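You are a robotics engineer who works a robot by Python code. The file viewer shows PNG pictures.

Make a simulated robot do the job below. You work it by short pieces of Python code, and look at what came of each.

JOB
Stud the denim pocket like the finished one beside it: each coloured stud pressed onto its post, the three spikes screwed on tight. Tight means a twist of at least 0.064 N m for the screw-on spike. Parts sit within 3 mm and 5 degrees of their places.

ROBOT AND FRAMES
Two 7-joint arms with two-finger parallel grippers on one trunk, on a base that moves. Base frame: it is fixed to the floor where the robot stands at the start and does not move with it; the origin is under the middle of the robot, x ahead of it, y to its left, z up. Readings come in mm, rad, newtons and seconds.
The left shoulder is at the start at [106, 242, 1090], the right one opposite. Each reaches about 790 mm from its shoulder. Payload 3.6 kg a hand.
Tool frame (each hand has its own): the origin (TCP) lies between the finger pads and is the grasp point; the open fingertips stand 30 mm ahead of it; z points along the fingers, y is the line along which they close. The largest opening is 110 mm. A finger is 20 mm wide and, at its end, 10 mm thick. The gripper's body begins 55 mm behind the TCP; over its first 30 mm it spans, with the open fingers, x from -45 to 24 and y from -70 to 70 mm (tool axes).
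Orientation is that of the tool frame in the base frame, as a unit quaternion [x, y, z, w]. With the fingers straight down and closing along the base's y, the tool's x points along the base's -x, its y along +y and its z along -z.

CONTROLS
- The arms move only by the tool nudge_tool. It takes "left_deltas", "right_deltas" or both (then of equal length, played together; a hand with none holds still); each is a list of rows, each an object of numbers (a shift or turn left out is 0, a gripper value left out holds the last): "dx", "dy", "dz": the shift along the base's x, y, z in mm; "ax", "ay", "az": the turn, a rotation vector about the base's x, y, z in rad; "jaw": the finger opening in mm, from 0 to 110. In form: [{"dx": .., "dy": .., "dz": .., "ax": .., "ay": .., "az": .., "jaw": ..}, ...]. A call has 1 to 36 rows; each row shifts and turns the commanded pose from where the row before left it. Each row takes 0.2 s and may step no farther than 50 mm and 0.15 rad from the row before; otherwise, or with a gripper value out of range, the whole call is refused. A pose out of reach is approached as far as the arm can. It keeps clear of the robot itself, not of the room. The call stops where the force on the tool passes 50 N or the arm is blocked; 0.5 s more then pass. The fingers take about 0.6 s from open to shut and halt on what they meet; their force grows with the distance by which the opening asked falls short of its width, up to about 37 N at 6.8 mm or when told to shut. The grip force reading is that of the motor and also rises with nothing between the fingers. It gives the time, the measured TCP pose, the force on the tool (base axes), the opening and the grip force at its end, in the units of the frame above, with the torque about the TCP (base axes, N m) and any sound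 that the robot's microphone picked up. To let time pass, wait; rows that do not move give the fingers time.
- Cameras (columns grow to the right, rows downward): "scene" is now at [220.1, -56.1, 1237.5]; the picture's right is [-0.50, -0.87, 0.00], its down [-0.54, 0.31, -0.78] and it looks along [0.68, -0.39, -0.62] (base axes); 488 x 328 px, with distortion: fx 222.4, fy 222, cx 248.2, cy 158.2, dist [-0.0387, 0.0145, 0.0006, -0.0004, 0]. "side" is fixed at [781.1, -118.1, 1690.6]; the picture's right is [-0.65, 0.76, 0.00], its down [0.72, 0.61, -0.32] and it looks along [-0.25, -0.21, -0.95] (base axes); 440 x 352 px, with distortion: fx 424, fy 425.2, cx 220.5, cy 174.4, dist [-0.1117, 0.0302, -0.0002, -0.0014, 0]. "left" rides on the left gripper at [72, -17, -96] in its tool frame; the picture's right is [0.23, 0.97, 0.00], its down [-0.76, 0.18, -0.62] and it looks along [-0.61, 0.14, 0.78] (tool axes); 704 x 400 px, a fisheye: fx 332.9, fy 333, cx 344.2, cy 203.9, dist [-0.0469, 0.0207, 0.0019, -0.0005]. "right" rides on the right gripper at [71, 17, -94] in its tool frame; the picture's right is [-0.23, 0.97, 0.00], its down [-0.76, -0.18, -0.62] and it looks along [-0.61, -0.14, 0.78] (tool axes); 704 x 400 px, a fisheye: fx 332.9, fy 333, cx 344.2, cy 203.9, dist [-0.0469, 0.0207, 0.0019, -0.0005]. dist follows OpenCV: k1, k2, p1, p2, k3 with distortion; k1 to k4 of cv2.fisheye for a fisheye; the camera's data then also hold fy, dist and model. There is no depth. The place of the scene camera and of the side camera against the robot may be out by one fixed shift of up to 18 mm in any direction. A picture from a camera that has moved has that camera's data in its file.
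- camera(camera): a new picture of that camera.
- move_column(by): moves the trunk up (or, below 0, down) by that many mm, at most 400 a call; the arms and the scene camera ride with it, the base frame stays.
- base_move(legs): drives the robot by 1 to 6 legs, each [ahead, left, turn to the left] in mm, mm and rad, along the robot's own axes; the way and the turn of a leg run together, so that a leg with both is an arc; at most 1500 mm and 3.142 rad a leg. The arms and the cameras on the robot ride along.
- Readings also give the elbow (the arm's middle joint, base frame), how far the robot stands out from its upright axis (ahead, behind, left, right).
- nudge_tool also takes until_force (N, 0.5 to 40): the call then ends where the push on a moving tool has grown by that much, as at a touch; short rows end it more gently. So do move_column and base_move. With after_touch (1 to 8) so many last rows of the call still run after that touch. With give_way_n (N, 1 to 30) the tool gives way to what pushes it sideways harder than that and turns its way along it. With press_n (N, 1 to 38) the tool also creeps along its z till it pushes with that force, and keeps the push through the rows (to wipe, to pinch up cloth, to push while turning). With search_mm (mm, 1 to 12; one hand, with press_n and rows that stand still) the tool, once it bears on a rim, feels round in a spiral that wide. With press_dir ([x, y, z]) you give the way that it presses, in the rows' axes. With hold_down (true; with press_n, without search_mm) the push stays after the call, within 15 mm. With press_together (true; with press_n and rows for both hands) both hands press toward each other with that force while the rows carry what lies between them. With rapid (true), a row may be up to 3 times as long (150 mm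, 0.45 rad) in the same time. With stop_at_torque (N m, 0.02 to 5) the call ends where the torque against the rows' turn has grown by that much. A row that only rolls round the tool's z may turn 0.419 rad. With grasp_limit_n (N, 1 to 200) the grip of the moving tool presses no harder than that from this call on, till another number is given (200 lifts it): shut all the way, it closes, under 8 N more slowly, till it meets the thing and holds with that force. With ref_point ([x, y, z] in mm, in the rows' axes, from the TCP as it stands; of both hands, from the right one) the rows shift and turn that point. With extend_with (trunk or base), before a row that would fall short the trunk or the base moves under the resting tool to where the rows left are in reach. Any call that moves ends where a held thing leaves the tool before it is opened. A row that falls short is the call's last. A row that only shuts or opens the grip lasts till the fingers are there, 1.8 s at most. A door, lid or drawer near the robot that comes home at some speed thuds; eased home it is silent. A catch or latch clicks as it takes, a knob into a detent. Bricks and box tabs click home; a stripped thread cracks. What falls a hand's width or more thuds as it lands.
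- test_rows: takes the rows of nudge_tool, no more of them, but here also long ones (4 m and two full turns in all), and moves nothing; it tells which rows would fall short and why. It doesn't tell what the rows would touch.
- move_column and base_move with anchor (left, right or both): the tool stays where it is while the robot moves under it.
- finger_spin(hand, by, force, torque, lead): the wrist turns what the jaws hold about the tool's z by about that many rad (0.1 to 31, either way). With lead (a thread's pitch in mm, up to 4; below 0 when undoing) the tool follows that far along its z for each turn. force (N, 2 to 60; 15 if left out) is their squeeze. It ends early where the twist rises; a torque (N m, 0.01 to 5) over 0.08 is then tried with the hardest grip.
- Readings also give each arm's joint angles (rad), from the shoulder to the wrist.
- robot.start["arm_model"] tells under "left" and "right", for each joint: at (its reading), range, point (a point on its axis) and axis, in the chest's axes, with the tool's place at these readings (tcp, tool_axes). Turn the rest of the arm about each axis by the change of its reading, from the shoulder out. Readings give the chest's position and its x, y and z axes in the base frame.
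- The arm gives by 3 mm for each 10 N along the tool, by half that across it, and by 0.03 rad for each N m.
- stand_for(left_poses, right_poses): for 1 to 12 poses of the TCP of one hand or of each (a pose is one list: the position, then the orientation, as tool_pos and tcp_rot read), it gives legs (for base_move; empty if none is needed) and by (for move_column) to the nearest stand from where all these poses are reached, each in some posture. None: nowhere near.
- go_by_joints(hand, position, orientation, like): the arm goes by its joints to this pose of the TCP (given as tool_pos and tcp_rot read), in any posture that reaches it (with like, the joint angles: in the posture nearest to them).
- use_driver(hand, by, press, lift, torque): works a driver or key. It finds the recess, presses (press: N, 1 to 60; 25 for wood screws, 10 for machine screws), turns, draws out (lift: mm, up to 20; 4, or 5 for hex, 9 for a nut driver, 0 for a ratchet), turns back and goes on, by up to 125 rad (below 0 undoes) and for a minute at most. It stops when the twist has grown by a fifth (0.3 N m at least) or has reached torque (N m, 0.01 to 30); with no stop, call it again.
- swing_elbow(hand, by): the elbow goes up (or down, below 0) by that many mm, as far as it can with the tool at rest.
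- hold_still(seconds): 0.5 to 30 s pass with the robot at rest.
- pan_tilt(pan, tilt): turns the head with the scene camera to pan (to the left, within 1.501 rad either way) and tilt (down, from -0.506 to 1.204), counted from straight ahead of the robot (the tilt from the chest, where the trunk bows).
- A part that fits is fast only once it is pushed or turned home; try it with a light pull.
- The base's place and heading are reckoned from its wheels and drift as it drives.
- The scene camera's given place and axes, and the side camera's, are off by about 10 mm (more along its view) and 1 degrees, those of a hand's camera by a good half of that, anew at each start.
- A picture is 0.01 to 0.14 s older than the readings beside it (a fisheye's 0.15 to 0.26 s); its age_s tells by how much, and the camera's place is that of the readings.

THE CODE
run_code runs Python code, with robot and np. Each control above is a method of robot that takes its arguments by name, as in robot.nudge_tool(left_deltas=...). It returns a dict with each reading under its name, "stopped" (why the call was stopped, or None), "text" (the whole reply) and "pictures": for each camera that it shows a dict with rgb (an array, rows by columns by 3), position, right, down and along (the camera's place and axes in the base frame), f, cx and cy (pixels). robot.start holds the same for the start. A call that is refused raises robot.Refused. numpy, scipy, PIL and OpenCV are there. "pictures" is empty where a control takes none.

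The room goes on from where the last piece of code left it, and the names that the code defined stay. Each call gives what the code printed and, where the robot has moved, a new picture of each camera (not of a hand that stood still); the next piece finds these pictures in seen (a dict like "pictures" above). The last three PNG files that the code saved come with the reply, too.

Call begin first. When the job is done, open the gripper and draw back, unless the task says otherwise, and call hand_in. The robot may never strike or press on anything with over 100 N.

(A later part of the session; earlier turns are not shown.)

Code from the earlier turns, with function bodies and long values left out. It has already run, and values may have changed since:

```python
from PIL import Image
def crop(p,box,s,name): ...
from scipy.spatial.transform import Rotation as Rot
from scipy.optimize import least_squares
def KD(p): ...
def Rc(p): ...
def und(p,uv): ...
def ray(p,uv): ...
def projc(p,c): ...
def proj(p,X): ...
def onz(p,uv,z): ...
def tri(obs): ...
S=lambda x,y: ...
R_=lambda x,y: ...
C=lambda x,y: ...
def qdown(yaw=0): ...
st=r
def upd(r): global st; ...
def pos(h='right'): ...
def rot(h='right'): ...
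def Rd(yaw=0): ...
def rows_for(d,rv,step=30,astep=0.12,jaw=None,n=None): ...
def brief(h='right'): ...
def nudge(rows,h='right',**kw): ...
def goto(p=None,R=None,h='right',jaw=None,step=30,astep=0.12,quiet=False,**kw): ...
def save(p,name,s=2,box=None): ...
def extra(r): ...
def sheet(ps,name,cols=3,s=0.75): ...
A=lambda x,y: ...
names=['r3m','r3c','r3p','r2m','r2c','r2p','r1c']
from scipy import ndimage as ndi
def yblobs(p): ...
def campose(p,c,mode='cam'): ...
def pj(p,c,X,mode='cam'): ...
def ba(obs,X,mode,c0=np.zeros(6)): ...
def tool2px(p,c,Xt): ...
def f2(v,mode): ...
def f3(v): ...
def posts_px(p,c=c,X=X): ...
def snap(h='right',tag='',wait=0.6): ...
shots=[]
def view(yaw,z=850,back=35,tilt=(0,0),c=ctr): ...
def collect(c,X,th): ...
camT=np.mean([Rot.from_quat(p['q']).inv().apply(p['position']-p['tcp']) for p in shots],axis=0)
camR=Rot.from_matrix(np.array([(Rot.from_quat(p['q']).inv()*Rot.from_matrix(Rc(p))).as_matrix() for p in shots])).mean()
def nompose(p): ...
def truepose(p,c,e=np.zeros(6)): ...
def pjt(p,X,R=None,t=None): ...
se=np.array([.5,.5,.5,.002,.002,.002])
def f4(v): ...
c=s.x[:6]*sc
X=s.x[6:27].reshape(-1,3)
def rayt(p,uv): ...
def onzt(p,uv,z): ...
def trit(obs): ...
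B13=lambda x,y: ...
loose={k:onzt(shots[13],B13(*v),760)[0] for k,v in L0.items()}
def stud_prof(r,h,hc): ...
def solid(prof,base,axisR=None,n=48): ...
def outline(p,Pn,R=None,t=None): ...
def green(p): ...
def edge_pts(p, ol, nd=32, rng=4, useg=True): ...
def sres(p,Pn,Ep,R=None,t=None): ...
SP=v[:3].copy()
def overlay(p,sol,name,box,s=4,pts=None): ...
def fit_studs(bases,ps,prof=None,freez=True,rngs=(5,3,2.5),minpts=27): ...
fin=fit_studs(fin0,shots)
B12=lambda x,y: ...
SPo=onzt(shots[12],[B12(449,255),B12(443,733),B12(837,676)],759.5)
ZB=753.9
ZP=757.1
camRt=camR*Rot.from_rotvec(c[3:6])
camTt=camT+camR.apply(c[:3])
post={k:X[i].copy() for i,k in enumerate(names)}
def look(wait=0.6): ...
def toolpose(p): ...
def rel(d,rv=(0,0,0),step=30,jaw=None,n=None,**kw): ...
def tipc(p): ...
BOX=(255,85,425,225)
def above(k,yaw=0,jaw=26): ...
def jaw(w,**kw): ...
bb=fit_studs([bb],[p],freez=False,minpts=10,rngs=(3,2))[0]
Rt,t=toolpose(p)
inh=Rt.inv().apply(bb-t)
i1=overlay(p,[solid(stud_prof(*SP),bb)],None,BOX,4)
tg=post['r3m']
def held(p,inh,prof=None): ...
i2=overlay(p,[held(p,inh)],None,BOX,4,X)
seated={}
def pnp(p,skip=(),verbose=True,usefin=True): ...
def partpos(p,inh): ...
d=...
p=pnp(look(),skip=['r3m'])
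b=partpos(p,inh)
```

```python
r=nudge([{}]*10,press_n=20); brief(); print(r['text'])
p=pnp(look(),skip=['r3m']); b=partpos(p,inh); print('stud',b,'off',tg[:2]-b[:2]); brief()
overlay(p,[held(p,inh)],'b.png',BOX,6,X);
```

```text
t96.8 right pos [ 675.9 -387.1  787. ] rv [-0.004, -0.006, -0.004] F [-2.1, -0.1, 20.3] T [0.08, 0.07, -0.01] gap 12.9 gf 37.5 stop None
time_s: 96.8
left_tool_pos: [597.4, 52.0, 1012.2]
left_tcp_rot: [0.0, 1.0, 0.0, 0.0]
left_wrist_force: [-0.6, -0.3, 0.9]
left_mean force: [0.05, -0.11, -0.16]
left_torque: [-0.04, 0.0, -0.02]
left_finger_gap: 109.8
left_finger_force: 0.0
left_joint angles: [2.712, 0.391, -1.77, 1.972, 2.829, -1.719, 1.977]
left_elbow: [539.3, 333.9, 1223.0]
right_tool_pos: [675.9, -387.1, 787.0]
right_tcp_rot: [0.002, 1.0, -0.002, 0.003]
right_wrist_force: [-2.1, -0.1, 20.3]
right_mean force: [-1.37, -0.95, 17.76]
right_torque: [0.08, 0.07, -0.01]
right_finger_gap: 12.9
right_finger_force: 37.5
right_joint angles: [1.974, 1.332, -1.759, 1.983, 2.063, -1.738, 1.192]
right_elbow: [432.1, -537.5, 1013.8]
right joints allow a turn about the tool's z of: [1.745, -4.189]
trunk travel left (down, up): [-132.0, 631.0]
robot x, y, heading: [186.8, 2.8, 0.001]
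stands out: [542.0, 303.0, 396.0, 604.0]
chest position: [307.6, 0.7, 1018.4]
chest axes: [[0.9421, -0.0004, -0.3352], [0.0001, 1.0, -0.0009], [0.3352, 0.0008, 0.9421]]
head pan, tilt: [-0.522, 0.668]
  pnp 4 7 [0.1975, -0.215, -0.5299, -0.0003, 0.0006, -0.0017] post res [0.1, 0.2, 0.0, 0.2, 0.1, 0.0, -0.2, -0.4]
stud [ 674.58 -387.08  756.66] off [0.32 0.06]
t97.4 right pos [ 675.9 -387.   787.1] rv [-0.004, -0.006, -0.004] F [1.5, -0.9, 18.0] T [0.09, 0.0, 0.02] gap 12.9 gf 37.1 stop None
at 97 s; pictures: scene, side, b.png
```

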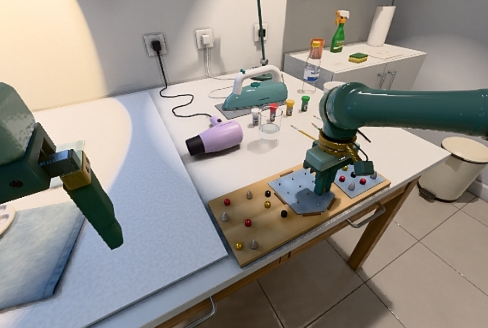

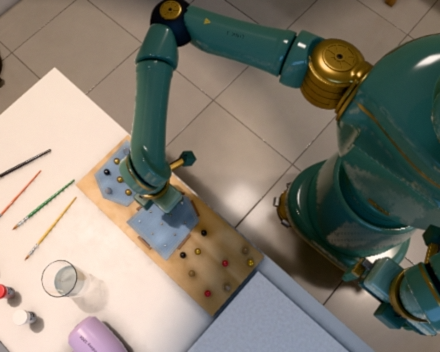

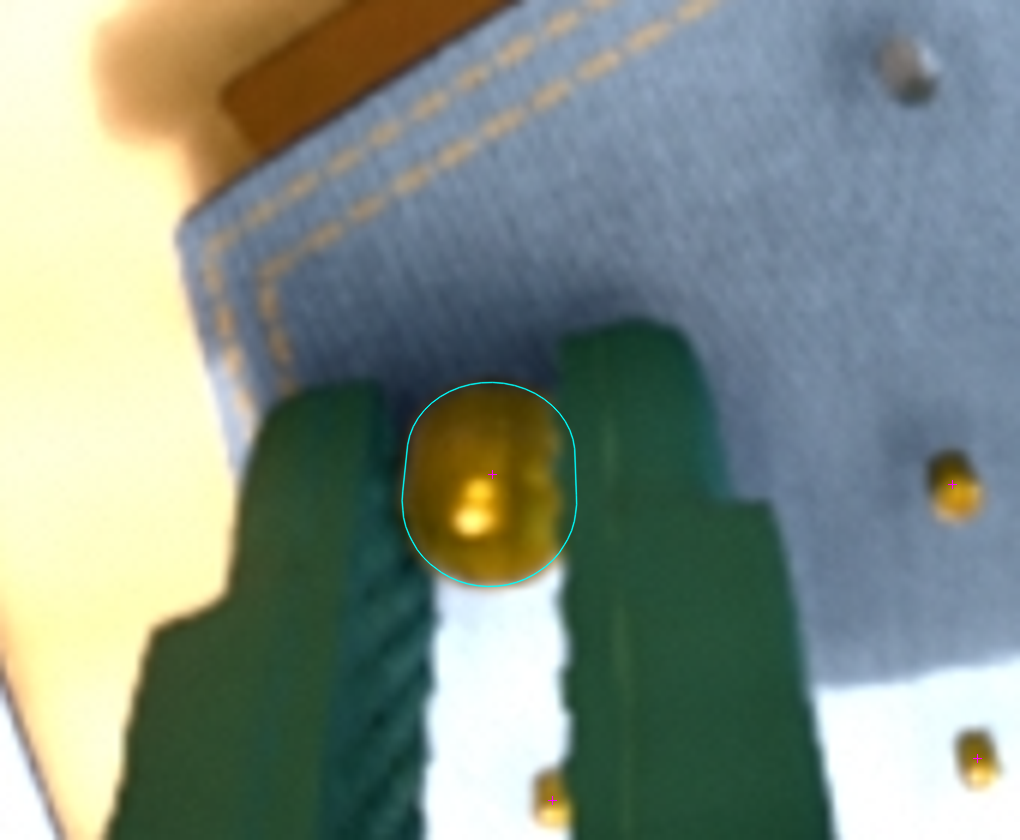

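```python
def Fm(sec=0.6):
    r=upd(robot.hold_still(seconds=sec)); extra(r); return np.array(r['right_mean force'])
rel([0,0,4.5],step=3); print(Fm()); brief()
jaw(20); print(Fm())
p=pnp(look(),skip=['r3m']); print('tip',tipc(p),'stud',fit_studs([np.r_[tg[:2],ZP]],[p],freez=False,minpts=12,rngs=(3,2)))
rel([0,0,759.5-tipc(p)[2]]); 
p=pnp(look(),skip=['r3m']); print('tip',tipc(p),'stud',fit_studs([np.r_[tg[:2],ZP]],[p],freez=False,minpts=12,rngs=(3,2)))
overlay(p,[solid(stud_prof(*SP),np.r_[tg[:2],ZP])],'a.png',BOX,6,X);
```

```text
[ 0.79 -1.79  8.57]
t98.7 right pos [ 675.9 -386.8  787.3] rv [-0.006, -0.004, -0.006] F [0.7, -1.3, 7.7] T [0.03, 0.02, -0.05] gap 12.9 gf 37.2 stop None
[1.76 0.03 3.46]
  pnp 5 7 [-0.4202, 0.7099, 0.0571, -0.0012, 0.0002, -0.0008] post res [0.1, -0.1, -0.1, 0.1, 0.2, 0.4, 0.1, 0.1, -0.1, -0.4]
tip [ 675.37 -386.92  757.04] stud [[ 674.46 -386.89  757.1 ]]
  pnp 5 7 [-0.3798, 0.7142, 0.154, -0.0012, 0.0002, -0.0014] post res [0.1, -0.0, -0.1, 0.2, 0.2, 0.5, 0.2, 0.0, -0.2, -0.4]
tip [ 675.29 -386.92  757.06] stud [[ 674.44 -386.91  757.1 ]]
at 103 s; pictures: scene, right, side, a.png
```

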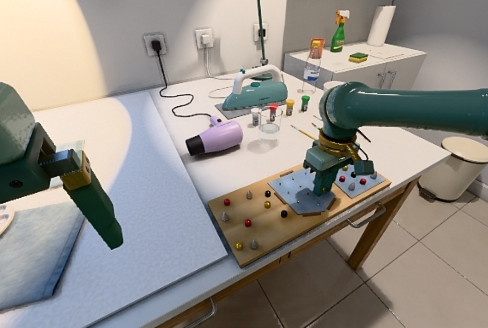

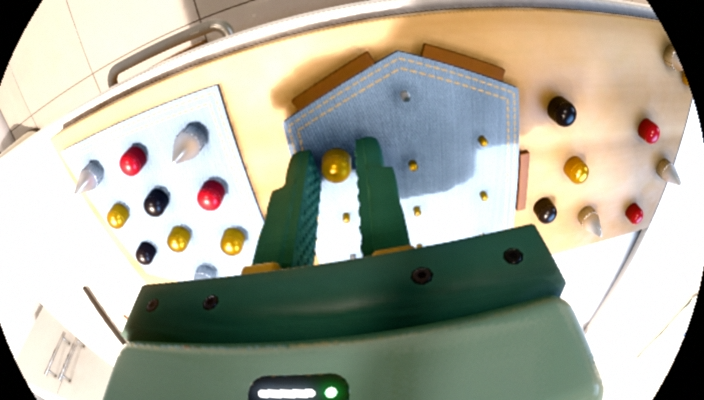

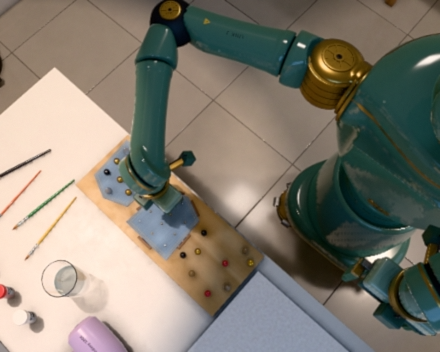

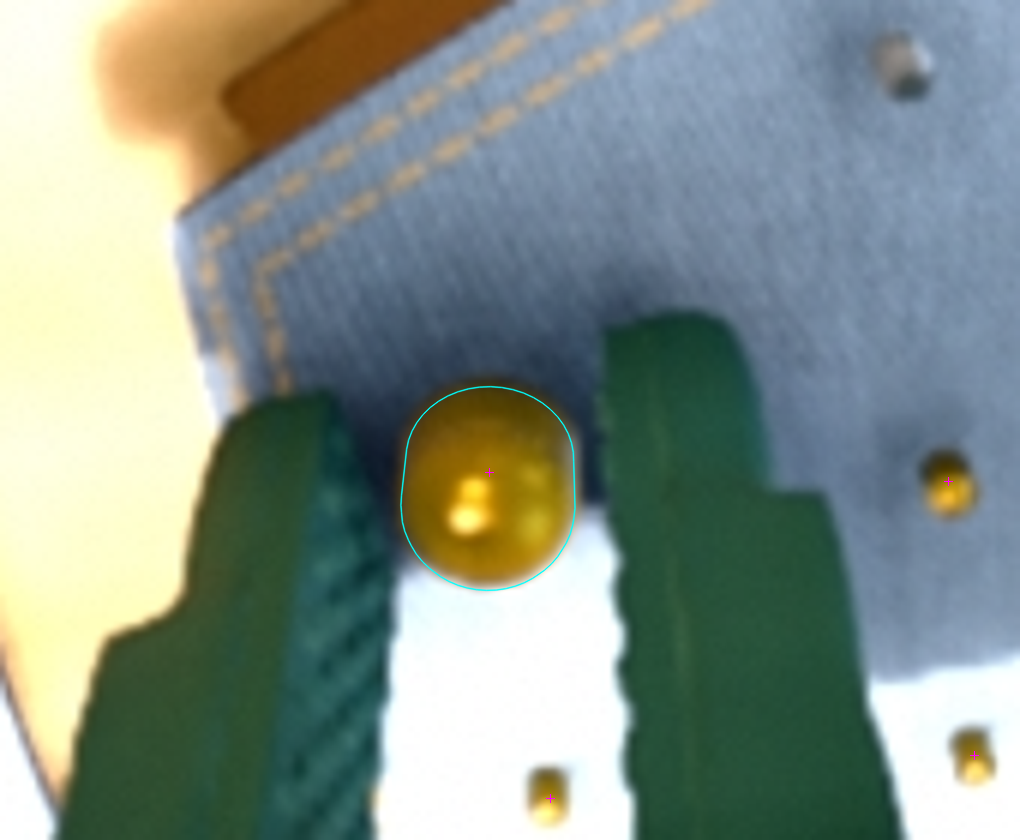

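```python
rel([-0.5,0,2.5]); p=pnp(look(),skip=['r3m'],verbose=False); print('tip',tipc(p))
jaw(0); print(Fm()); p=pnp(look(0),skip=['r3m'],verbose=False); print('tip',tipc(p)); brief()
Rt,t=toolpose(p); inh=Rt.inv().apply(fit_studs([np.r_[tg[:2],ZP]],[p],freez=False,minpts=10,rngs=(3,2))[0]-t); print(inh)
for i in range(7):
    rel([0,0,-2]); F=Fm(0.5); p=pnp(look(0),skip=['r3m'],verbose=False); print(i,F,'tip',tipc(p))
    if F[2]>27: break
overlay(p,[held(p,inh)],'b.png',BOX,6,X);
```

```text
tip [ 674.35 -387.42  757.53]
[0.29 0.04 0.  ]
tip [ 674.14 -387.08  757.85]
t104.8 right pos [ 674.  -386.9  788.6] rv [-0.006, 0.0, -0.006] F [0.6, 0.1, -0.6] T [0.01, -0.02, 0.01] gap 13.3 gf 36.9 stop None
[-0.27  0.22 30.75]
  >> heard: snap
0 [-0.85 -0.83  6.68] tip [ 674.52 -387.25  757.79]
1 [-2.33 -0.65 11.24] tip [ 674.59 -387.25  757.7 ]
2 [ 0.64 -0.75 15.27] tip [ 674.62 -387.3   757.76]
3 [ 0.39 -0.87 17.96] tip [ 674.62 -387.28  757.71]
4 [-0.37 -1.45 22.49] tip [ 674.69 -387.2   756.93]
5 [-0.32 -1.73 26.55] tip [ 674.72 -387.19  756.8 ]
6 [-0.66 -2.24 30.81] tip [ 674.84 -387.13  756.58]
at 111 s; pictures: scene, right, side, b.png
```

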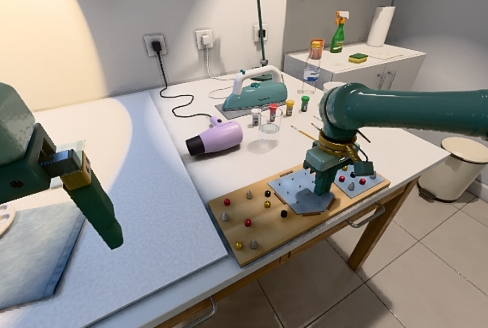

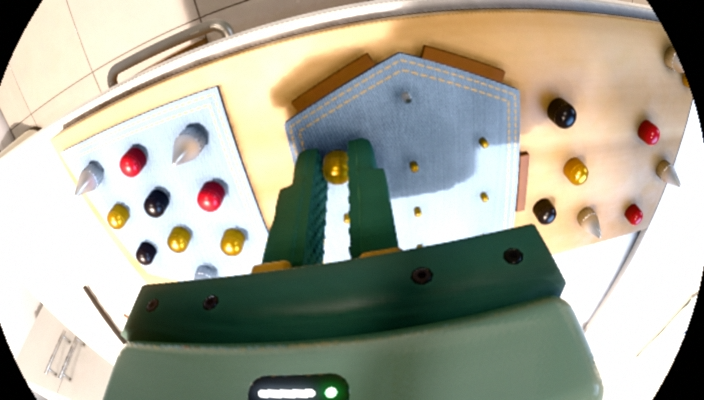

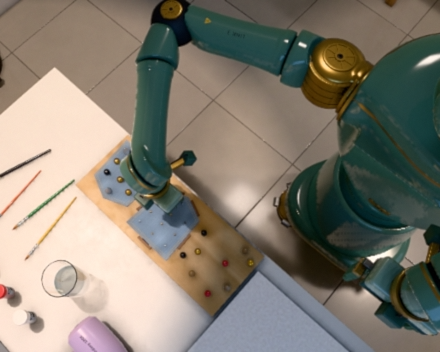

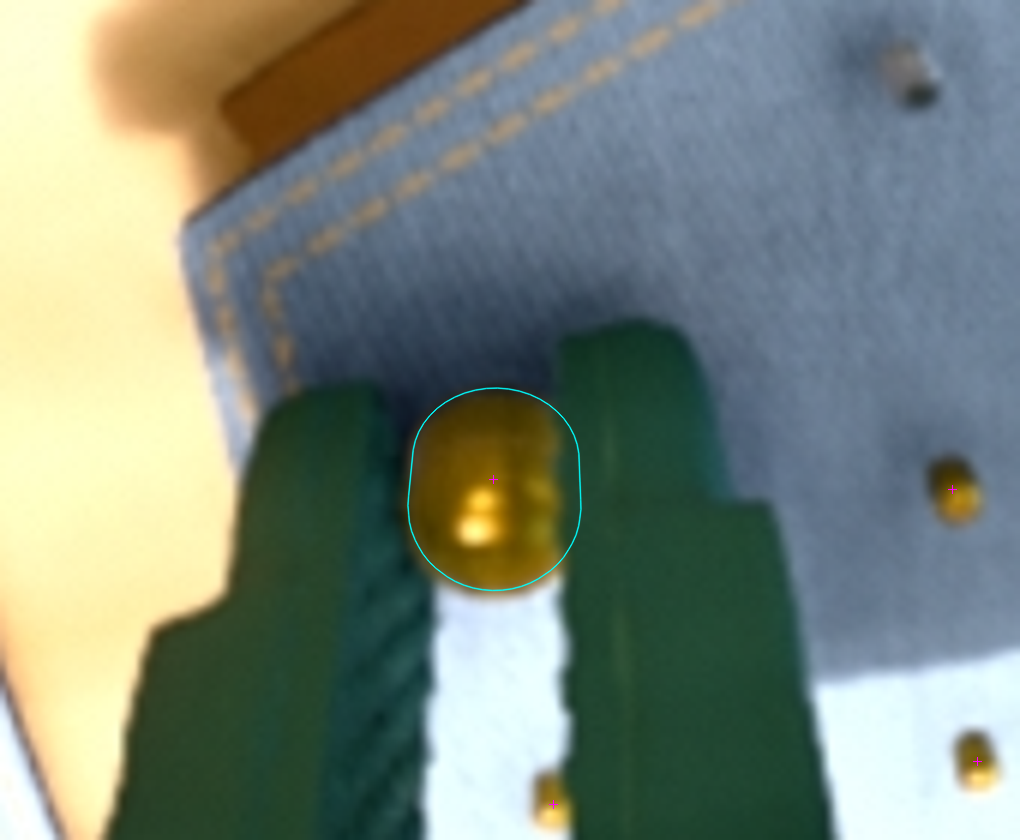

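```python
rel([0,0,12],step=4); print(Fm(0.5)); jaw(20); rel([0,0,3.0]); print(Fm(0.5))
p=pnp(look(0),skip=['r3m'],verbose=False); print('tip',tipc(p))
nudge([{'jaw':0}],grasp_limit_n=4); print(Fm(0.6)); brief()
p0=pnp(look(0),skip=['r3m']); print('tip',tipc(p0))
for i in range(2):
    rel([0,0,1.2]); F=Fm(0.6); p=pnp(look(0),skip=['r3m']); print(F,'tip',tipc(p),pos())
Image.fromarray(np.hstack([overlay(q,[solid(stud_prof(*SP),np.r_[tg[:2],ZP])],None,(270,40,460,240),4,X) for q in (p0,p)])).save('a.png')
```

```text
[2.64 0.69 2.55]
[ 0.   -0.03 -0.26]
tip [ 673.67 -388.77  758.44]
[-0.96 -0.11  1.67]
t115.7 right pos [ 672.9 -387.6  787.9] rv [-0.004, 0.0, -0.006] F [-1.2, -0.4, 1.1] T [0.01, 0.01, 0.0] gap 14.0 gf 3.3 stop None
  pnp 4 7 [0.2729, 0.5571, 0.9226, -0.0006, 0.0007, -0.0017] post res [0.2, 0.0, 0.1, 0.5, 0.2, -0.0, -0.2, -0.3]
tip [ 673.22 -387.35  759.48]
  pnp 4 7 [0.2658, 0.2788, -0.0915, -0.0043, 0.0005, 0.0017] post res [0.3, -0.5, -0.2, 0.3, 0.2, -0.2, -0.1, 0.0]
[ 0.4   0.04 -0.48] tip [ 673.13 -387.45  760.56] [ 672.5 -387.2  790.4]
  pnp 4 7 [0.253, 0.2687, -0.0938, -0.0039, 0.0004, 0.0013] post res [0.3, -0.4, -0.2, 0.3, 0.2, -0.1, -0.2, -0.0]
[ 0.03 -0.05 -0.34] tip [ 673.12 -387.44  760.51] [ 672.5 -387.2  790.4]
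at 118 s; pictures: scene, right, side, a.png
```

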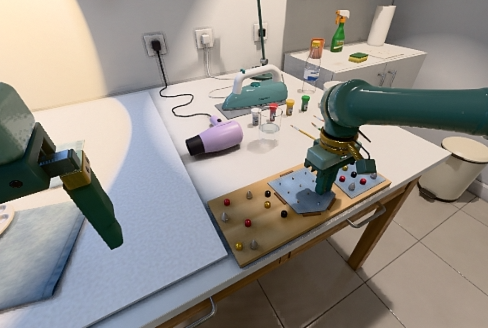

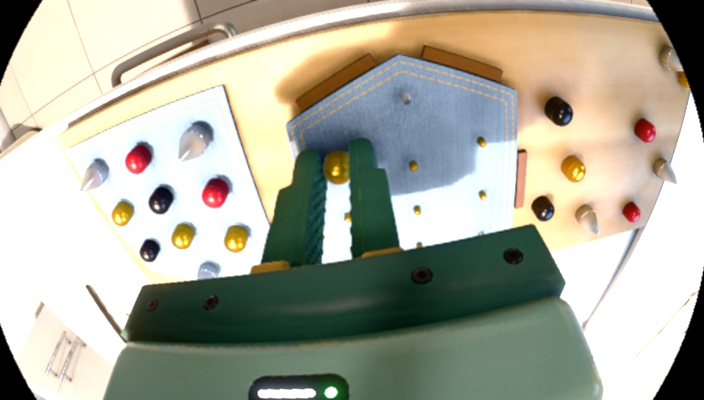

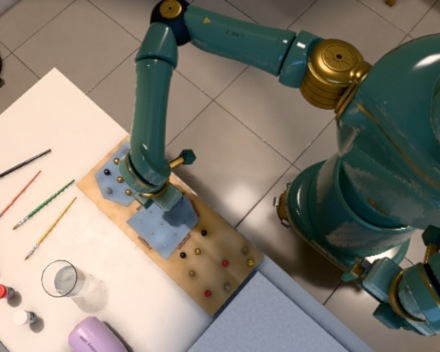

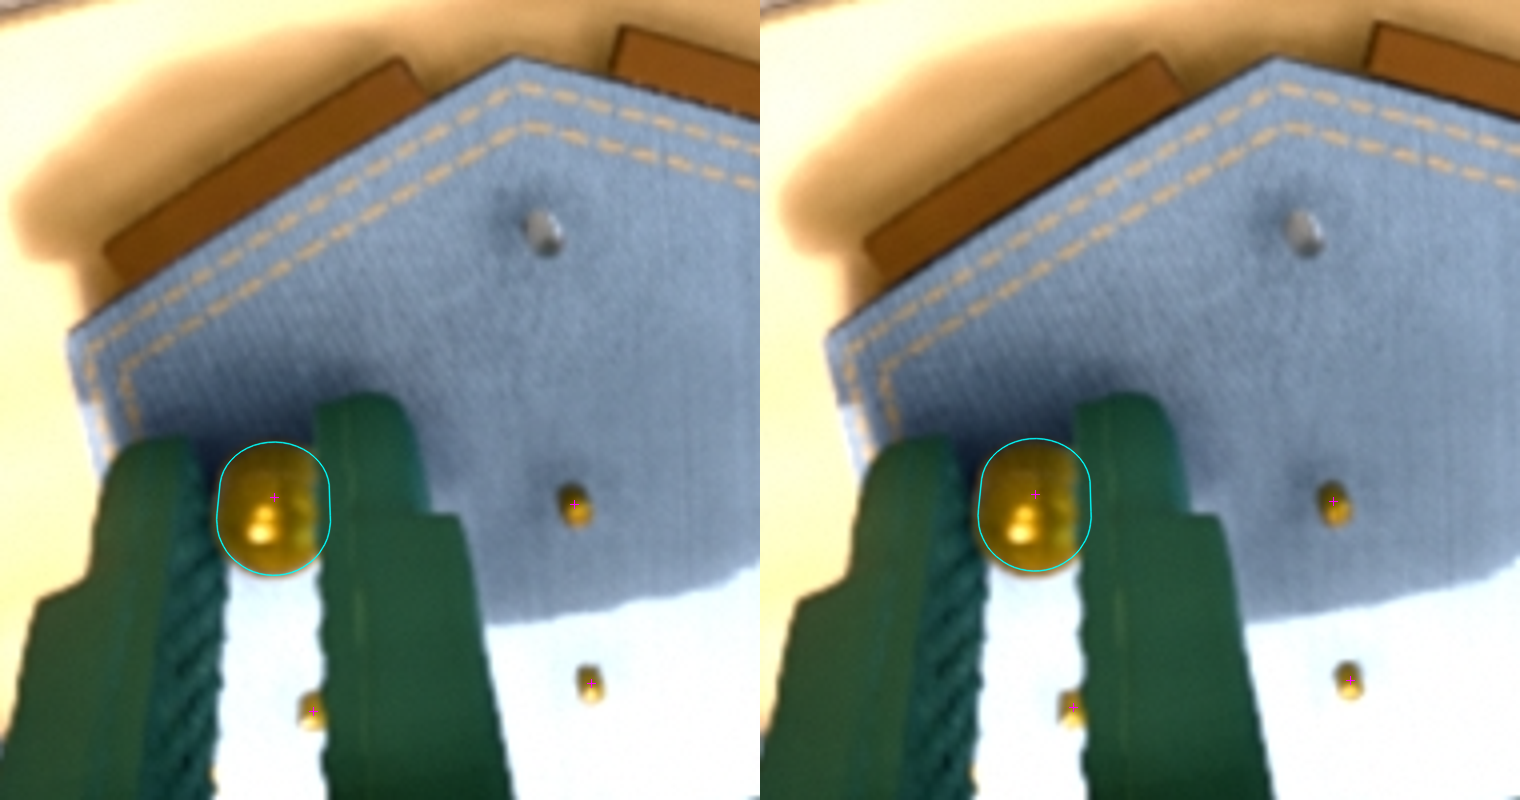

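```python
rel([0,0,-2.6]); print(Fm(0.5)); nudge([{'jaw':22}],grasp_limit_n=200); rel([0,0,12],step=6); rel([0,0,826-pos()[2]])
seated['r3m']=np.r_[post['r3m'][:2],ZP]
p=pnp(look()); print(fit_studs([seated['r3m']],[p],freez=False,minpts=14))
def pick(k,yaw=0,op=26):
    p,bb=above(k,yaw,op)
    d=np.r_[bb[:2],ZB+2.4]-tipc(p); rel([d[0],d[1],0]); r=rel([0,0,d[2]],step=5,until_force=4)
    assert r['stopped'] is None
    for it in range(3):
        p=look(); bb=fit_studs([bb],[p],freez=False,minpts=14)[0]; d=np.r_[bb[:2],ZB+2.4]-tipc(p); print('  at stud',bb,'off',d)
        if abs(d[2])<0.8 and np.linalg.norm(d[:2])<1.2: break
        rel(d*0.8)
    z0=tipc(p)[2]
    jaw(0); p=look(); brief()
    bb=fit_studs([bb],[p],freez=False,minpts=10,rngs=(3,2))[0]; Rt,t=toolpose(p); inh=Rt.inv().apply(bb-t); print('  in hand',inh)
    im=overlay(p,[solid(stud_prof(*SP),bb)],None,BOX,3)
    assert 11<st['right_finger_gap']<15
    rel([0,0,10],step=5); rel([0,0,826-pos()[2]])
    return inh,im
def hover(k,inh,z=765.5,yaw=0,tol=0.45,prof=None,zt=826):
    tg=post[k] if k in post else spost[k]
    o=Rd(yaw).apply(inh)
    goto([tg[0]-o[0],tg[1]-o[1],zt],Rd(yaw),quiet=True,step=40,astep=0.14); goto([tg[0]-o[0],tg[1]-o[1],z+5-o[2]],Rd(yaw),quiet=True,step=12)
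    for it in range(5):
        p=pnp(look(),skip=[k],verbose=(it==0)); b=partpos(p,inh); d=np.r_[tg[:2],z]-b; print('  part',b,'off',d,'rv',np.round((toolpose(p)[0]*Rd(yaw).inv()).as_rotvec(),3).tolist())
        if it and np.linalg.norm(d[:2])<tol: break
        if it<4: rel(d if it==0 else [d[0]*.6,d[1]*.6,0])
    return p,overlay(p,[held(p,inh,prof)],None,BOX,3,X)
def where(k,inh,wait=0.6):
    tg=post[k] if k in post else spost[k]
    p=pnp(look(wait),skip=[k],verbose=False); b=partpos(p,inh); print('  part',b,'off',tg[:2]-b[:2],'tip z %.2f'%tipc(p)[2],'F',st.get('right_mean force')); return p,b
inh,i1=pick('g3'); p,i2=hover('r2p',inh)
nudge([{'dz':-0.8}]*16,until_force=3); p,b=where('r2p',inh); i3=overlay(p,[held(p,inh)],None,BOX,3,X)
Image.fromarray(np.hstack([i1,i2,i3])).save('a.png')
```

```text
[-0.14 -0.22 -0.02]
  pnp 5 8 [-0.8232, -0.1662, -0.43, -0.0008, 0.0006, 0.0018] post res [-1.0, -0.1, 0.1, -0.1, 0.1, 0.0, 0.2, 0.0, -0.0, -0.0]
[[ 674.85 -387.02  757.1 ]]
stud [ 706.38 -251.39  753.88] tip [ 706.22 -251.7   773.42]
  at stud [ 706.12 -251.76  753.88] off [ 0.67 -1.17 -0.12]
  at stud [ 706.62 -251.56  753.88] off [ 0.08 -0.18  1.3 ]
  at stud [ 706.96 -251.61  753.88] off [-0.54 -0.19 -0.2 ]
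t131.0 right pos [ 707.4 -251.   785.6] rv [-0.002, 0.002, 0.002] F [-1.0, 0.5, -0.1] T [-0.02, 0.0, -0.01] gap 12.9 gf 37.2 stop None
  in hand [ 0.8  -0.35 32.54]
  pnp 4 8 [-0.1719, 0.3503, -0.0605, -0.0013, -0.0003, 0.0011] post res [-0.5, 0.4, 0.1, -0.4, 0.2, 0.1, 0.0, -0.0]
  part [ 712.04 -314.51  770.91] off [-0.49  0.25 -5.41] rv [-0.008, -0.003, 0.005]
  part [ 711.64 -313.95  765.25] off [-0.09 -0.3   0.25] rv [-0.008, -0.003, 0.005]
  >> heard: snap | stopped in row 14 (right hand): the force on the tool changed by as much as was asked; the commanded pose now lies on the row's line, as far along as the tool got
  part [ 711.51 -314.9   757.19] off [0.04 0.65] tip z 759.73 F [-1.01, -0.13, 2.04]
at 140 s; pictures: scene, right, side, a.png
```

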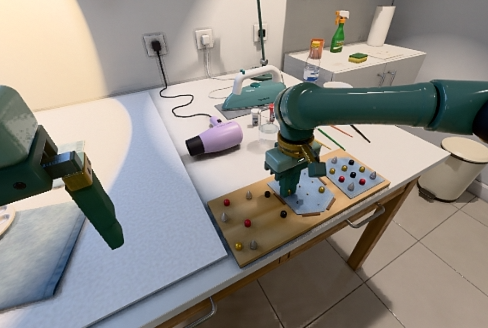

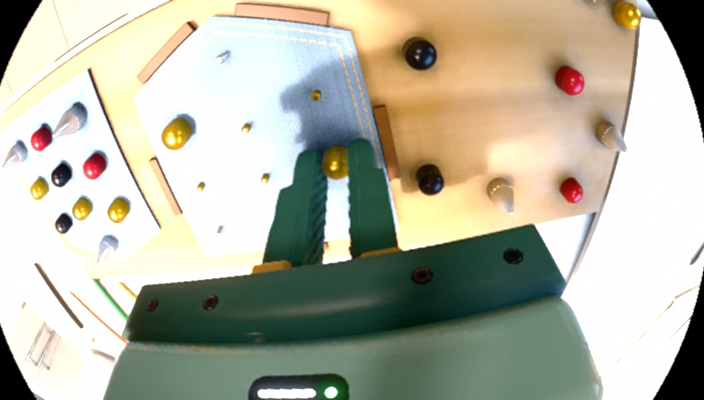

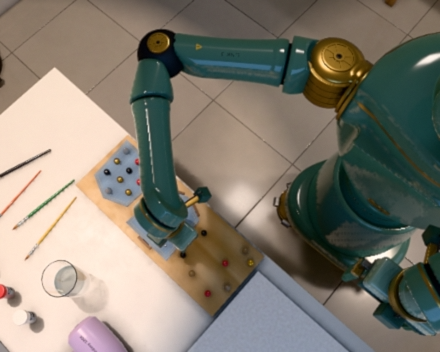

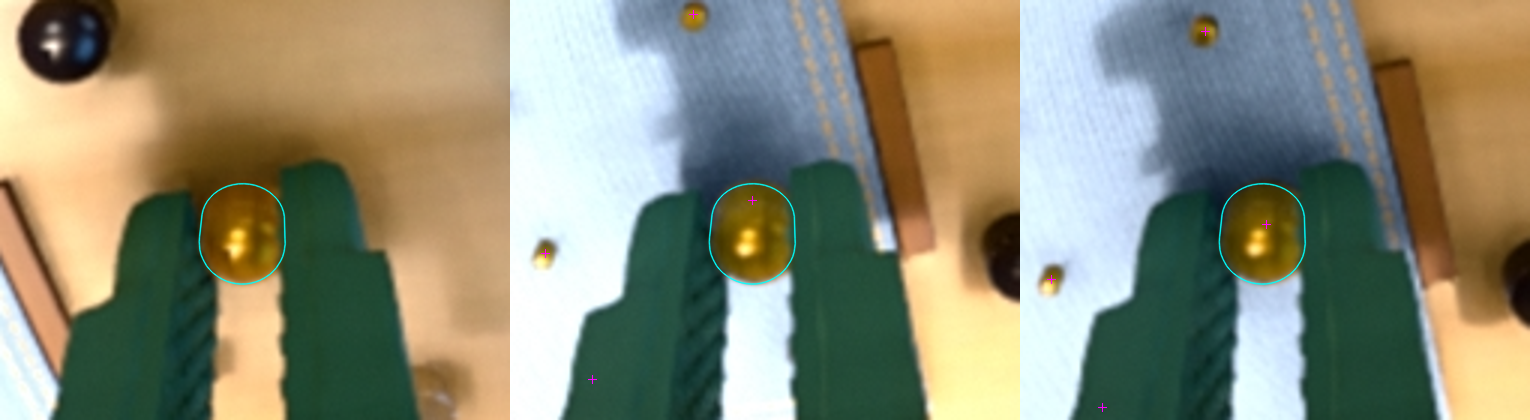

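```python
def press_release(k,inh,N=12):
    nudge([{}]*7,press_n=N); p,b=where(k,inh,0.5); F=st['right_mean force'][2]
    rel([0,0,max(0,(F-2.5)*0.42)],step=3); jaw(21); rel([0,0,14],step=7)
    seated[k]=np.r_[post[k][:2],ZP]
    p=pnp(look(),skip=[k]); print('  seated at',fit_studs([seated[k]],[p],freez=False,minpts=14)[0]-seated[k])
    im=overlay(p,[solid(stud_prof(*SP),seated[k])],None,BOX,3)
    rel([0,0,826-pos()[2]]); return im
def do(k,kp,yaw=0,op=26):
    print('==',k,kp)
    inh,i1=pick(k,yaw,op); p,i2=hover(kp,inh)
    r=nudge([{'dz':-0.8}]*16,until_force=3); sn='snap' in r['text']; p,b=where(kp,inh); ims=[i1,i2]
    ok=b[2]<758.6
    if ok: ims.append(press_release(kp,inh))
    else: ims.append(overlay(p,[held(p,inh)],None,BOX,3,X)); print('NOT DOWN')
    return ok,inh,np.hstack(ims)
press_release('r2p',inh)
ok,inh,im=do('k1','r2c'); Image.fromarray(im).save('a.png')
```

```text
part [ 711.6  -314.99  757.03] off [-0.04  0.73] tip z 759.58 F [-0.51, -2.87, 10.59]
  pnp 4 8 [-0.3927, -0.4899, -0.0732, -0.001, -0.0002, 0.0014] post res [-0.2, 0.2, 0.8, 0.2, -0.3, -0.3, -0.3, 0.0]
  seated at [-0.22 -0.05  0.  ]
== k1 r2c
stud [ 667.44 -268.56  753.88] tip [ 667.2 -268.4  774.4]
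  at stud [ 667.42 -267.9   753.88] off [ 0.05 -0.63  1.55]
  at stud [ 666.91 -267.91  753.88] off [0.12 0.07 1.54]
  at stud [ 667.27 -268.16  753.88] off [ 0.93 -0.59 -0.87]
t154.0 right pos [ 668.5 -269.8  786.6] rv [0.0, 0.006, -0.006] F [-0.5, -0.6, 0.5] T [0.01, 0.0, -0.03] gap 13.0 gf 37.3 stop None
  in hand [-0.31  0.13 32.51]
  pnp 3 9 [0.2478, -0.3345, -0.2532, 0.0, -0.0012, 0.0019] post res [0.4, -0.9, 0.4, 0.1, -0.6, -0.2]
  part [ 712.25 -350.94  769.2 ] off [ 0.8  -1.36 -3.7 ] rv [-0.0, -0.003, 0.004]
  part [ 713.33 -352.56  764.68] off [-0.29  0.27  0.82] rv [-0.001, -0.003, 0.005]
  >> heard: snap | stopped in row 14 (right hand): the force on the tool changed by as much as was asked; the commanded pose now lies on the row's line, as far along as the tool got
  part [ 713.76 -352.39  756.38] off [-0.71  0.1 ] tip z 758.89 F [-1.41, 0.0, 1.95]
  part [ 713.89 -352.44  756.19] off [-0.85  0.14] tip z 758.70 F [-2.64, -0.65, 10.67]
  pnp 4 9 [-0.6415, -0.1587, -0.2534, -0.0005, -0.0009, 0.0021] post res [0.4, -0.8, 0.4, 0.1, -0.7, -0.2, -0.6, -0.0]
  seated at [0.3  0.16 0.  ]
at 168 s; pictures: scene, right, side, a.png
```

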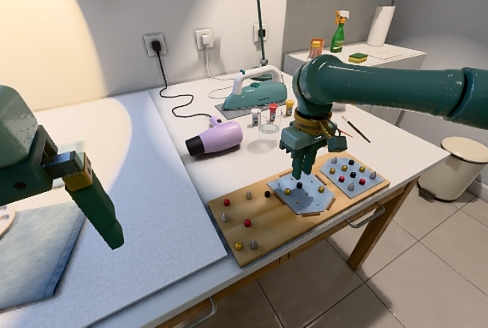

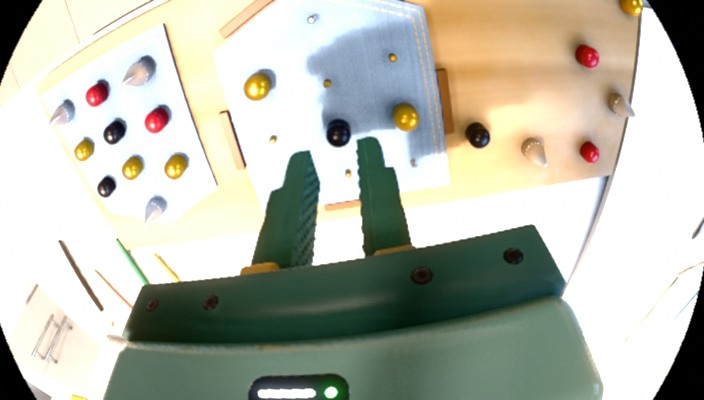

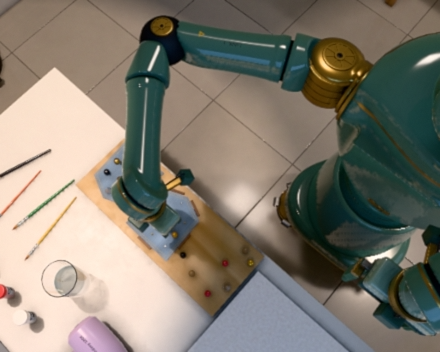

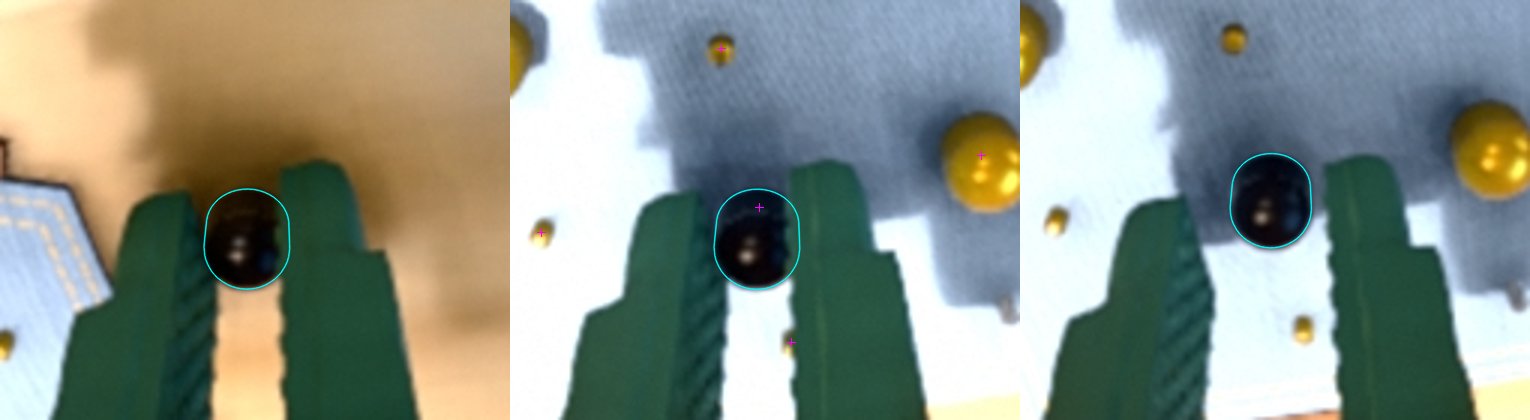

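```python
ok,inh,im1=do('r1','r2m'); Image.fromarray(im1).save('a.png')
if ok:
    ok,inh,im2=do('r2','r1c'); Image.fromarray(np.vstack([im1,im2])).save('a.png')
```

```text
== r1 r2m
stud [ 687.86 -190.24  753.88] tip [ 689.15 -190.85  773.21]
  at stud [ 687.4  -189.64  753.88] off [-0.05 -0.61  0.07]
t174.7 right pos [ 687.8 -188.6  785.8] rv [0.004, 0.008, 0.004] F [0.8, -0.1, 0.5] T [0.01, 0.0, 0.0] gap 13.1 gf 37.2 stop None
  in hand [-0.18 -0.01 32.13]
  pnp 3 10 [-0.6358, 0.0142, -0.6399, -0.0008, -0.0, 0.0048] post res [0.3, -0.7, 0.6, 0.0, -0.5, 0.0]
  part [ 708.24 -391.23  771.38] off [ 0.7   1.02 -5.88] rv [-0.001, -0.0, 0.007]
  part [ 709.31 -389.67  764.92] off [-0.37 -0.54  0.58] rv [-0.001, -0.001, 0.003]
  part [ 709.32 -390.79  765.34] off [-0.38  0.58  0.16] rv [-0.001, -0.001, 0.003]
  part [ 709.31 -390.72  765.27] off [-0.37  0.5   0.23] rv [-0.0, -0.001, 0.003]
  part [ 709.02 -390.37  765.59] off [-0.07  0.16 -0.09] rv [-0.001, -0.001, 0.003]
  >> stopped in row 9 (right hand): the force on the tool changed by as much as was asked; the commanded pose now lies on the row's line, as far along as the tool got
  part [ 707.68 -390.51  760.6 ] off [1.26 0.29] tip z 762.73 F [0.45, -0.11, 0.25]
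NOT DOWN
at 187 s; pictures: scene, right, side, a.png
```

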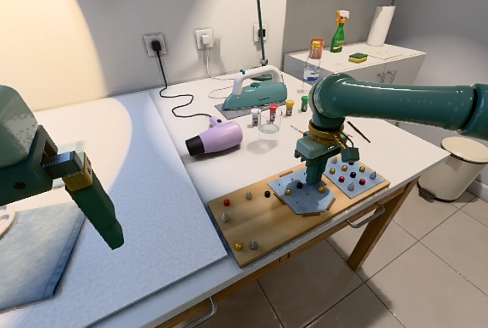

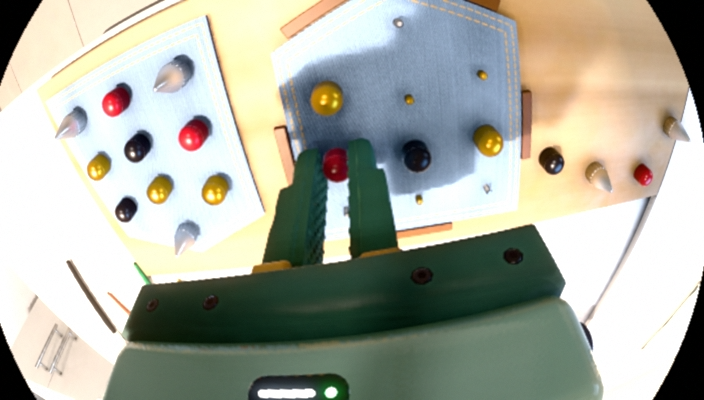

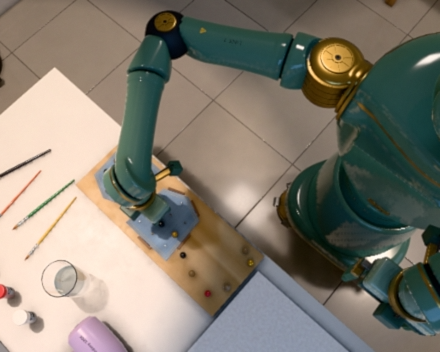

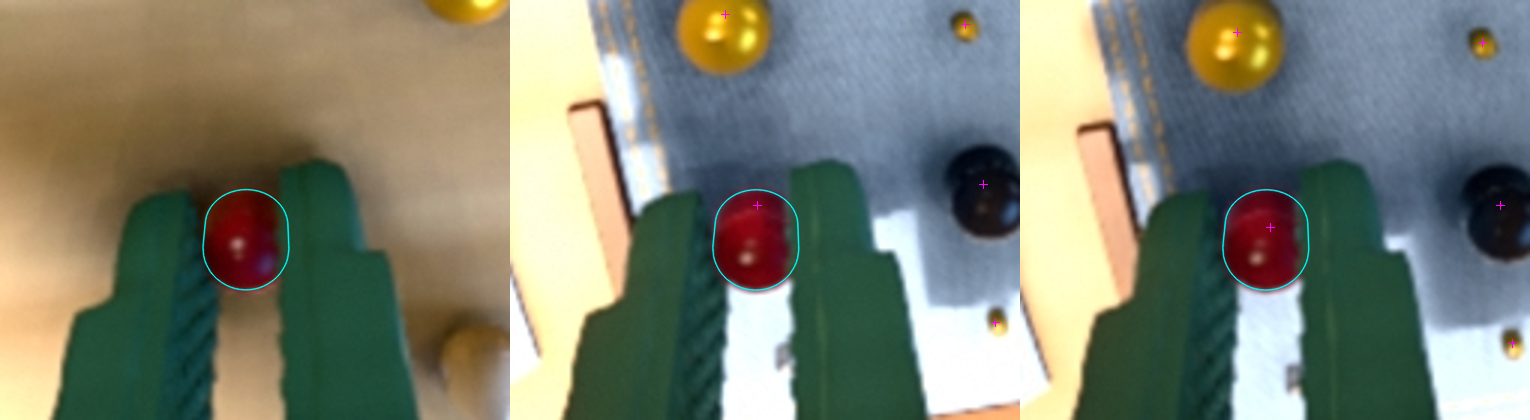

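```python
post0={k:v.copy() for k,v in post.items()}
spost0={'st':SPo[0].copy(),'sm':SPo[1].copy()+[0.2,0.1,0],'sp':SPo[2].copy()}
spost={k:v.copy() for k,v in spost0.items()}
pk=np.zeros(3); PC=np.array([705,-352,0.])
def pkx(x,pk): return Rot.from_euler('z',pk[2]).apply(np.array(x)-PC)+PC+[pk[0],pk[1],0]
def pnp(p,skip=(),verbose=True,usefin=True):
    global pk,X
    e=np.zeros(9); sp=np.array([.4,.4,.005])
    if 'gm' not in p: p['gm']=ndi.binary_dilation(green(p),iterations=3)
    gm2=ndi.binary_dilation(p['gm'],iterations=3)
    B=yblobs(p); prof=stud_prof(*SP)
    for it,rng in enumerate((5,3,2.5)):
        R,t=truepose(p,c,e[:6]*se); PO=[]; D=[]; q=pk+e[6:]*sp
        for k,x in post0.items():
            if k in seated or k in skip or not len(B): continue
            u=pjt(p,pkx(x,q),R,t)[0]; d=np.linalg.norm(B[:,:2]-u,axis=1); j=d.argmin()
            if d[j]<rng+1 and not gm2[int(u[1]),int(u[0])]: PO.append((x,B[j,:2]))
        for b,w,mv in [(np.r_[post0[k][:2],ZP],1.0,1) for k in seated if k in post and k not in skip]+([(b,0.5,0) for b in fin] if usefin else []):
            Pn=solid(prof,b); Ep=edge_pts(p,outline(p,pkx(Pn,q) if mv else Pn,R,t),rng=rng,nd=24)
            if len(Ep)>=20: D.append((Pn,Ep,w,mv))
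        def f(e):
            R,t=truepose(p,c,e[:6]*se); q=pk+e[6:]*sp
            return np.concatenate([e]+[(pjt(p,pkx(x,q),R,t)[0]-u)/.25 for x,u in PO]+[w*sres(p,pkx(Pn,q) if mv else Pn,Ep,R,t)/.7 for Pn,Ep,w,mv in D])
        s=least_squares(f,e,loss='soft_l1',f_scale=1.5); e=s.x
    p['R'],p['t']=truepose(p,c,e[:6]*se); pk=0.9*pk+e[6:]*sp+0.1*pk
    for k in post: post[k][:]=pkx(post0[k],pk)
    for k in spost: spost[k][:]=pkx(spost0[k],pk)
    for k in seated:
        if k in post: seated[k]=np.r_[post[k][:2],ZP]
    X=np.array([post[k] for k in names])
    if verbose: print('  pnp',len(PO),len(D),'pocket',np.round(pk,4).tolist(),'post res',np.round(s.fun[9:9+2*len(PO)]*.25,1).tolist())
    return p
def seat(kp,inh,tries=4,zok=758.6):
    tg=post[kp] if kp in post else spost[kp]
    for it in range(tries):
        p,b=where(kp,inh)
        if b[2]<zok: return True,p
        d=tg[:2]-b[:2]
        if it or b[2]<762: rel([d[0],d[1],0.8])
        r=nudge([{'dz':-0.7}]*14,until_force=3)
    p,b=where(kp,inh); return b[2]<zok,p
pnp(p,skip=['r2m']); pnp(p,skip=['r2m'])
ok,p=seat('r2m',inh); print(ok)
if ok: Image.fromarray(press_release('r2m',inh)).save('a.png')
```

```text
pnp 2 8 pocket [0.1889, -0.7279, 0.006] post res [-0.5, 0.5, 0.3, -0.2]
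  pnp 2 8 pocket [0.2291, -0.9411, 0.0068] post res [-0.5, 0.5, 0.3, -0.2]
  part [ 707.94 -391.01  760.55] off [1.41 0.3 ] tip z 762.69 F [0.32, 0.1, -0.05]
  >> stopped in row 6 (right hand): the force on the tool changed by as much as was asked; the commanded pose now lies on the row's line, as far along as the tool got
  part [ 709.04 -389.27  759.98] off [-0.04 -0.66] tip z 762.11 F [-0.02, -0.27, 0.59]
  >> heard: snap | stopped in row 10 (right hand): the force on the tool changed by as much as was asked; the commanded pose now lies on the row's line, as far along as the tool got
  part [ 709.48 -389.96  756.01] off [-0.42  0.36] tip z 758.14 F [-1.31, 0.36, 2.06]
True
  part [ 709.93 -390.1   755.98] off [-0.47  0.36] tip z 758.11 F [-2.67, -1.21, 12.79]
  pnp 3 10 pocket [0.4154, 0.1648, 0.0057] post res [0.2, -0.3, -0.1, -0.0, 0.2, 0.4]
  seated at [-0.1  -0.11  0.  ]
at 199 s; pictures: scene, right, side, a.png
```

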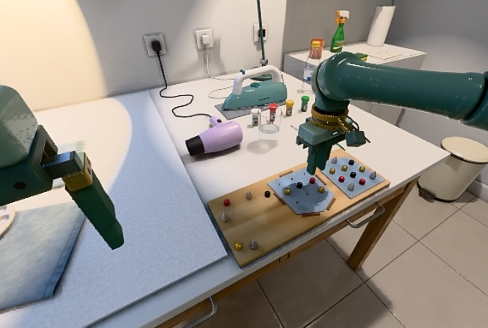

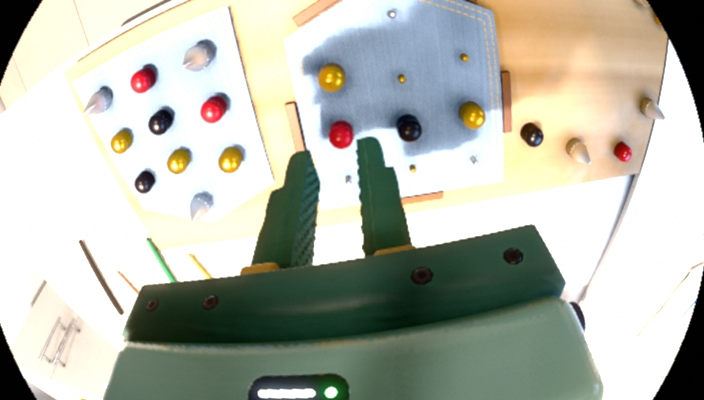

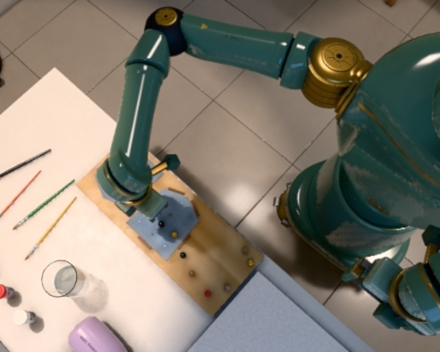

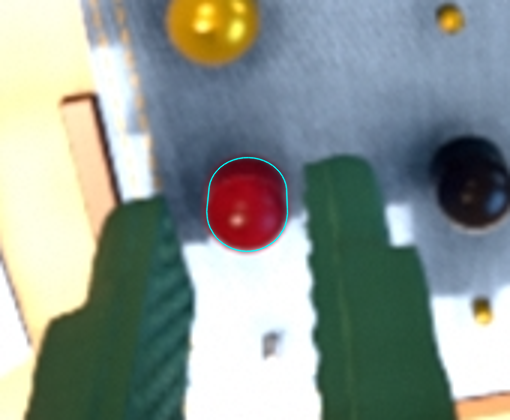

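```python
def do(k,kp,yaw=0,op=26):
    print('==',k,kp)
    inh,i1=pick(k,yaw,op); p,i2=hover(kp,inh,z=764.5,tol=0.6)
    r=nudge([{'dz':-0.8}]*16,until_force=3); ok,p=seat(kp,inh); ims=[i1,i2]
    if ok: ims.append(press_release(kp,inh))
    else: ims.append(overlay(p,[held(p,inh)],None,BOX,3,X)); print('NOT DOWN')
    return ok,inh,np.hstack(ims)
ok,inh,im1=do('r2','r1c'); Image.fromarray(im1).save('a.png')
if ok:
    ok,inh,im2=do('k2','r3p',1.4,24); Image.fromarray(np.vstack([im1,im2])).save('a.png')
```

```text
== r2 r1c
stud [ 760.35 -177.31  753.88] tip [ 759.92 -177.48  775.35]
  at stud [ 759.72 -177.28  753.88] off [ 1.17 -0.56 -0.04]
  at stud [ 760.77 -177.36  753.88] off [ 0.25 -0.33  0.77]
t206.5 right pos [ 761.4 -177.5  785.9] rv [0.006, 0.0, 0.0] F [-0.8, 0.2, 0.8] T [0.0, -0.04, -0.01] gap 12.6 gf 36.8 stop None
  in hand [-0.26 -0.28 31.95]
  pnp 2 11 pocket [0.5294, -0.37, 0.0044] post res [-0.3, -0.0, -0.3, -0.1]
  part [ 742.53 -354.3   769.14] off [ 0.08  0.79 -4.64] rv [-0.003, 0.001, 0.001]
  part [ 743.06 -354.7   763.71] off [-0.23  0.7   0.79] rv [-0.002, 0.001, -0.0]
  part [ 743.64 -354.84  764.03] off [-0.81  0.78  0.47] rv [-0.002, 0.0, -0.0]
  part [ 743.63 -353.49  763.23] off [-0.95 -0.6   1.27] rv [-0.002, 0.0, 0.001]
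  part [ 742.82 -354.01  763.62] off [-0.13  0.01  0.88] rv [-0.003, -0.0, 0.001]
  >> stopped in row 8 (right hand): the force on the tool changed by as much as was asked; the commanded pose now lies on the row's line, as far along as the tool got
  part [ 743.59 -353.34  760.33] off [-0.94 -0.54] tip z 762.28 F [0.27, -0.52, 0.67]
  >> stopped in row 5 (right hand): the force on the tool changed by as much as was asked; the commanded pose now lies on the row's line, as far along as the tool got
  part [ 742.68 -353.5   760.  ] off [-0.1  -0.26] tip z 761.95 F [0.05, -0.4, 0.52]
  >> stopped in row 4 (right hand): the force on the tool changed by as much as was asked; the commanded pose now lies on the row's line, as far along as the tool got
  part [ 742.57 -353.69  759.77] off [-0.16 -0.02] tip z 761.72 F [0.05, -0.15, 0.67]
  >> stopped in row 5 (right hand): the force on the tool changed by as much as was asked; the commanded pose now lies on the row's line, as far along as the tool got
  part [ 741.89 -354.11  759.82] off [0.24 0.45] tip z 761.77 F [0.27, -0.27, 0.39]
  >> stopped in row 4 (right hand): the force on the tool changed by as much as was asked; the commanded pose now lies on the row's line, as far along as the tool got
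  part [ 742.05 -353.52  759.78] off [-0.   -0.08] tip z 761.72 F [0.89, -0.68, 0.34]
NOT DOWN
at 228 s; pictures: scene, right, side, a.png
```

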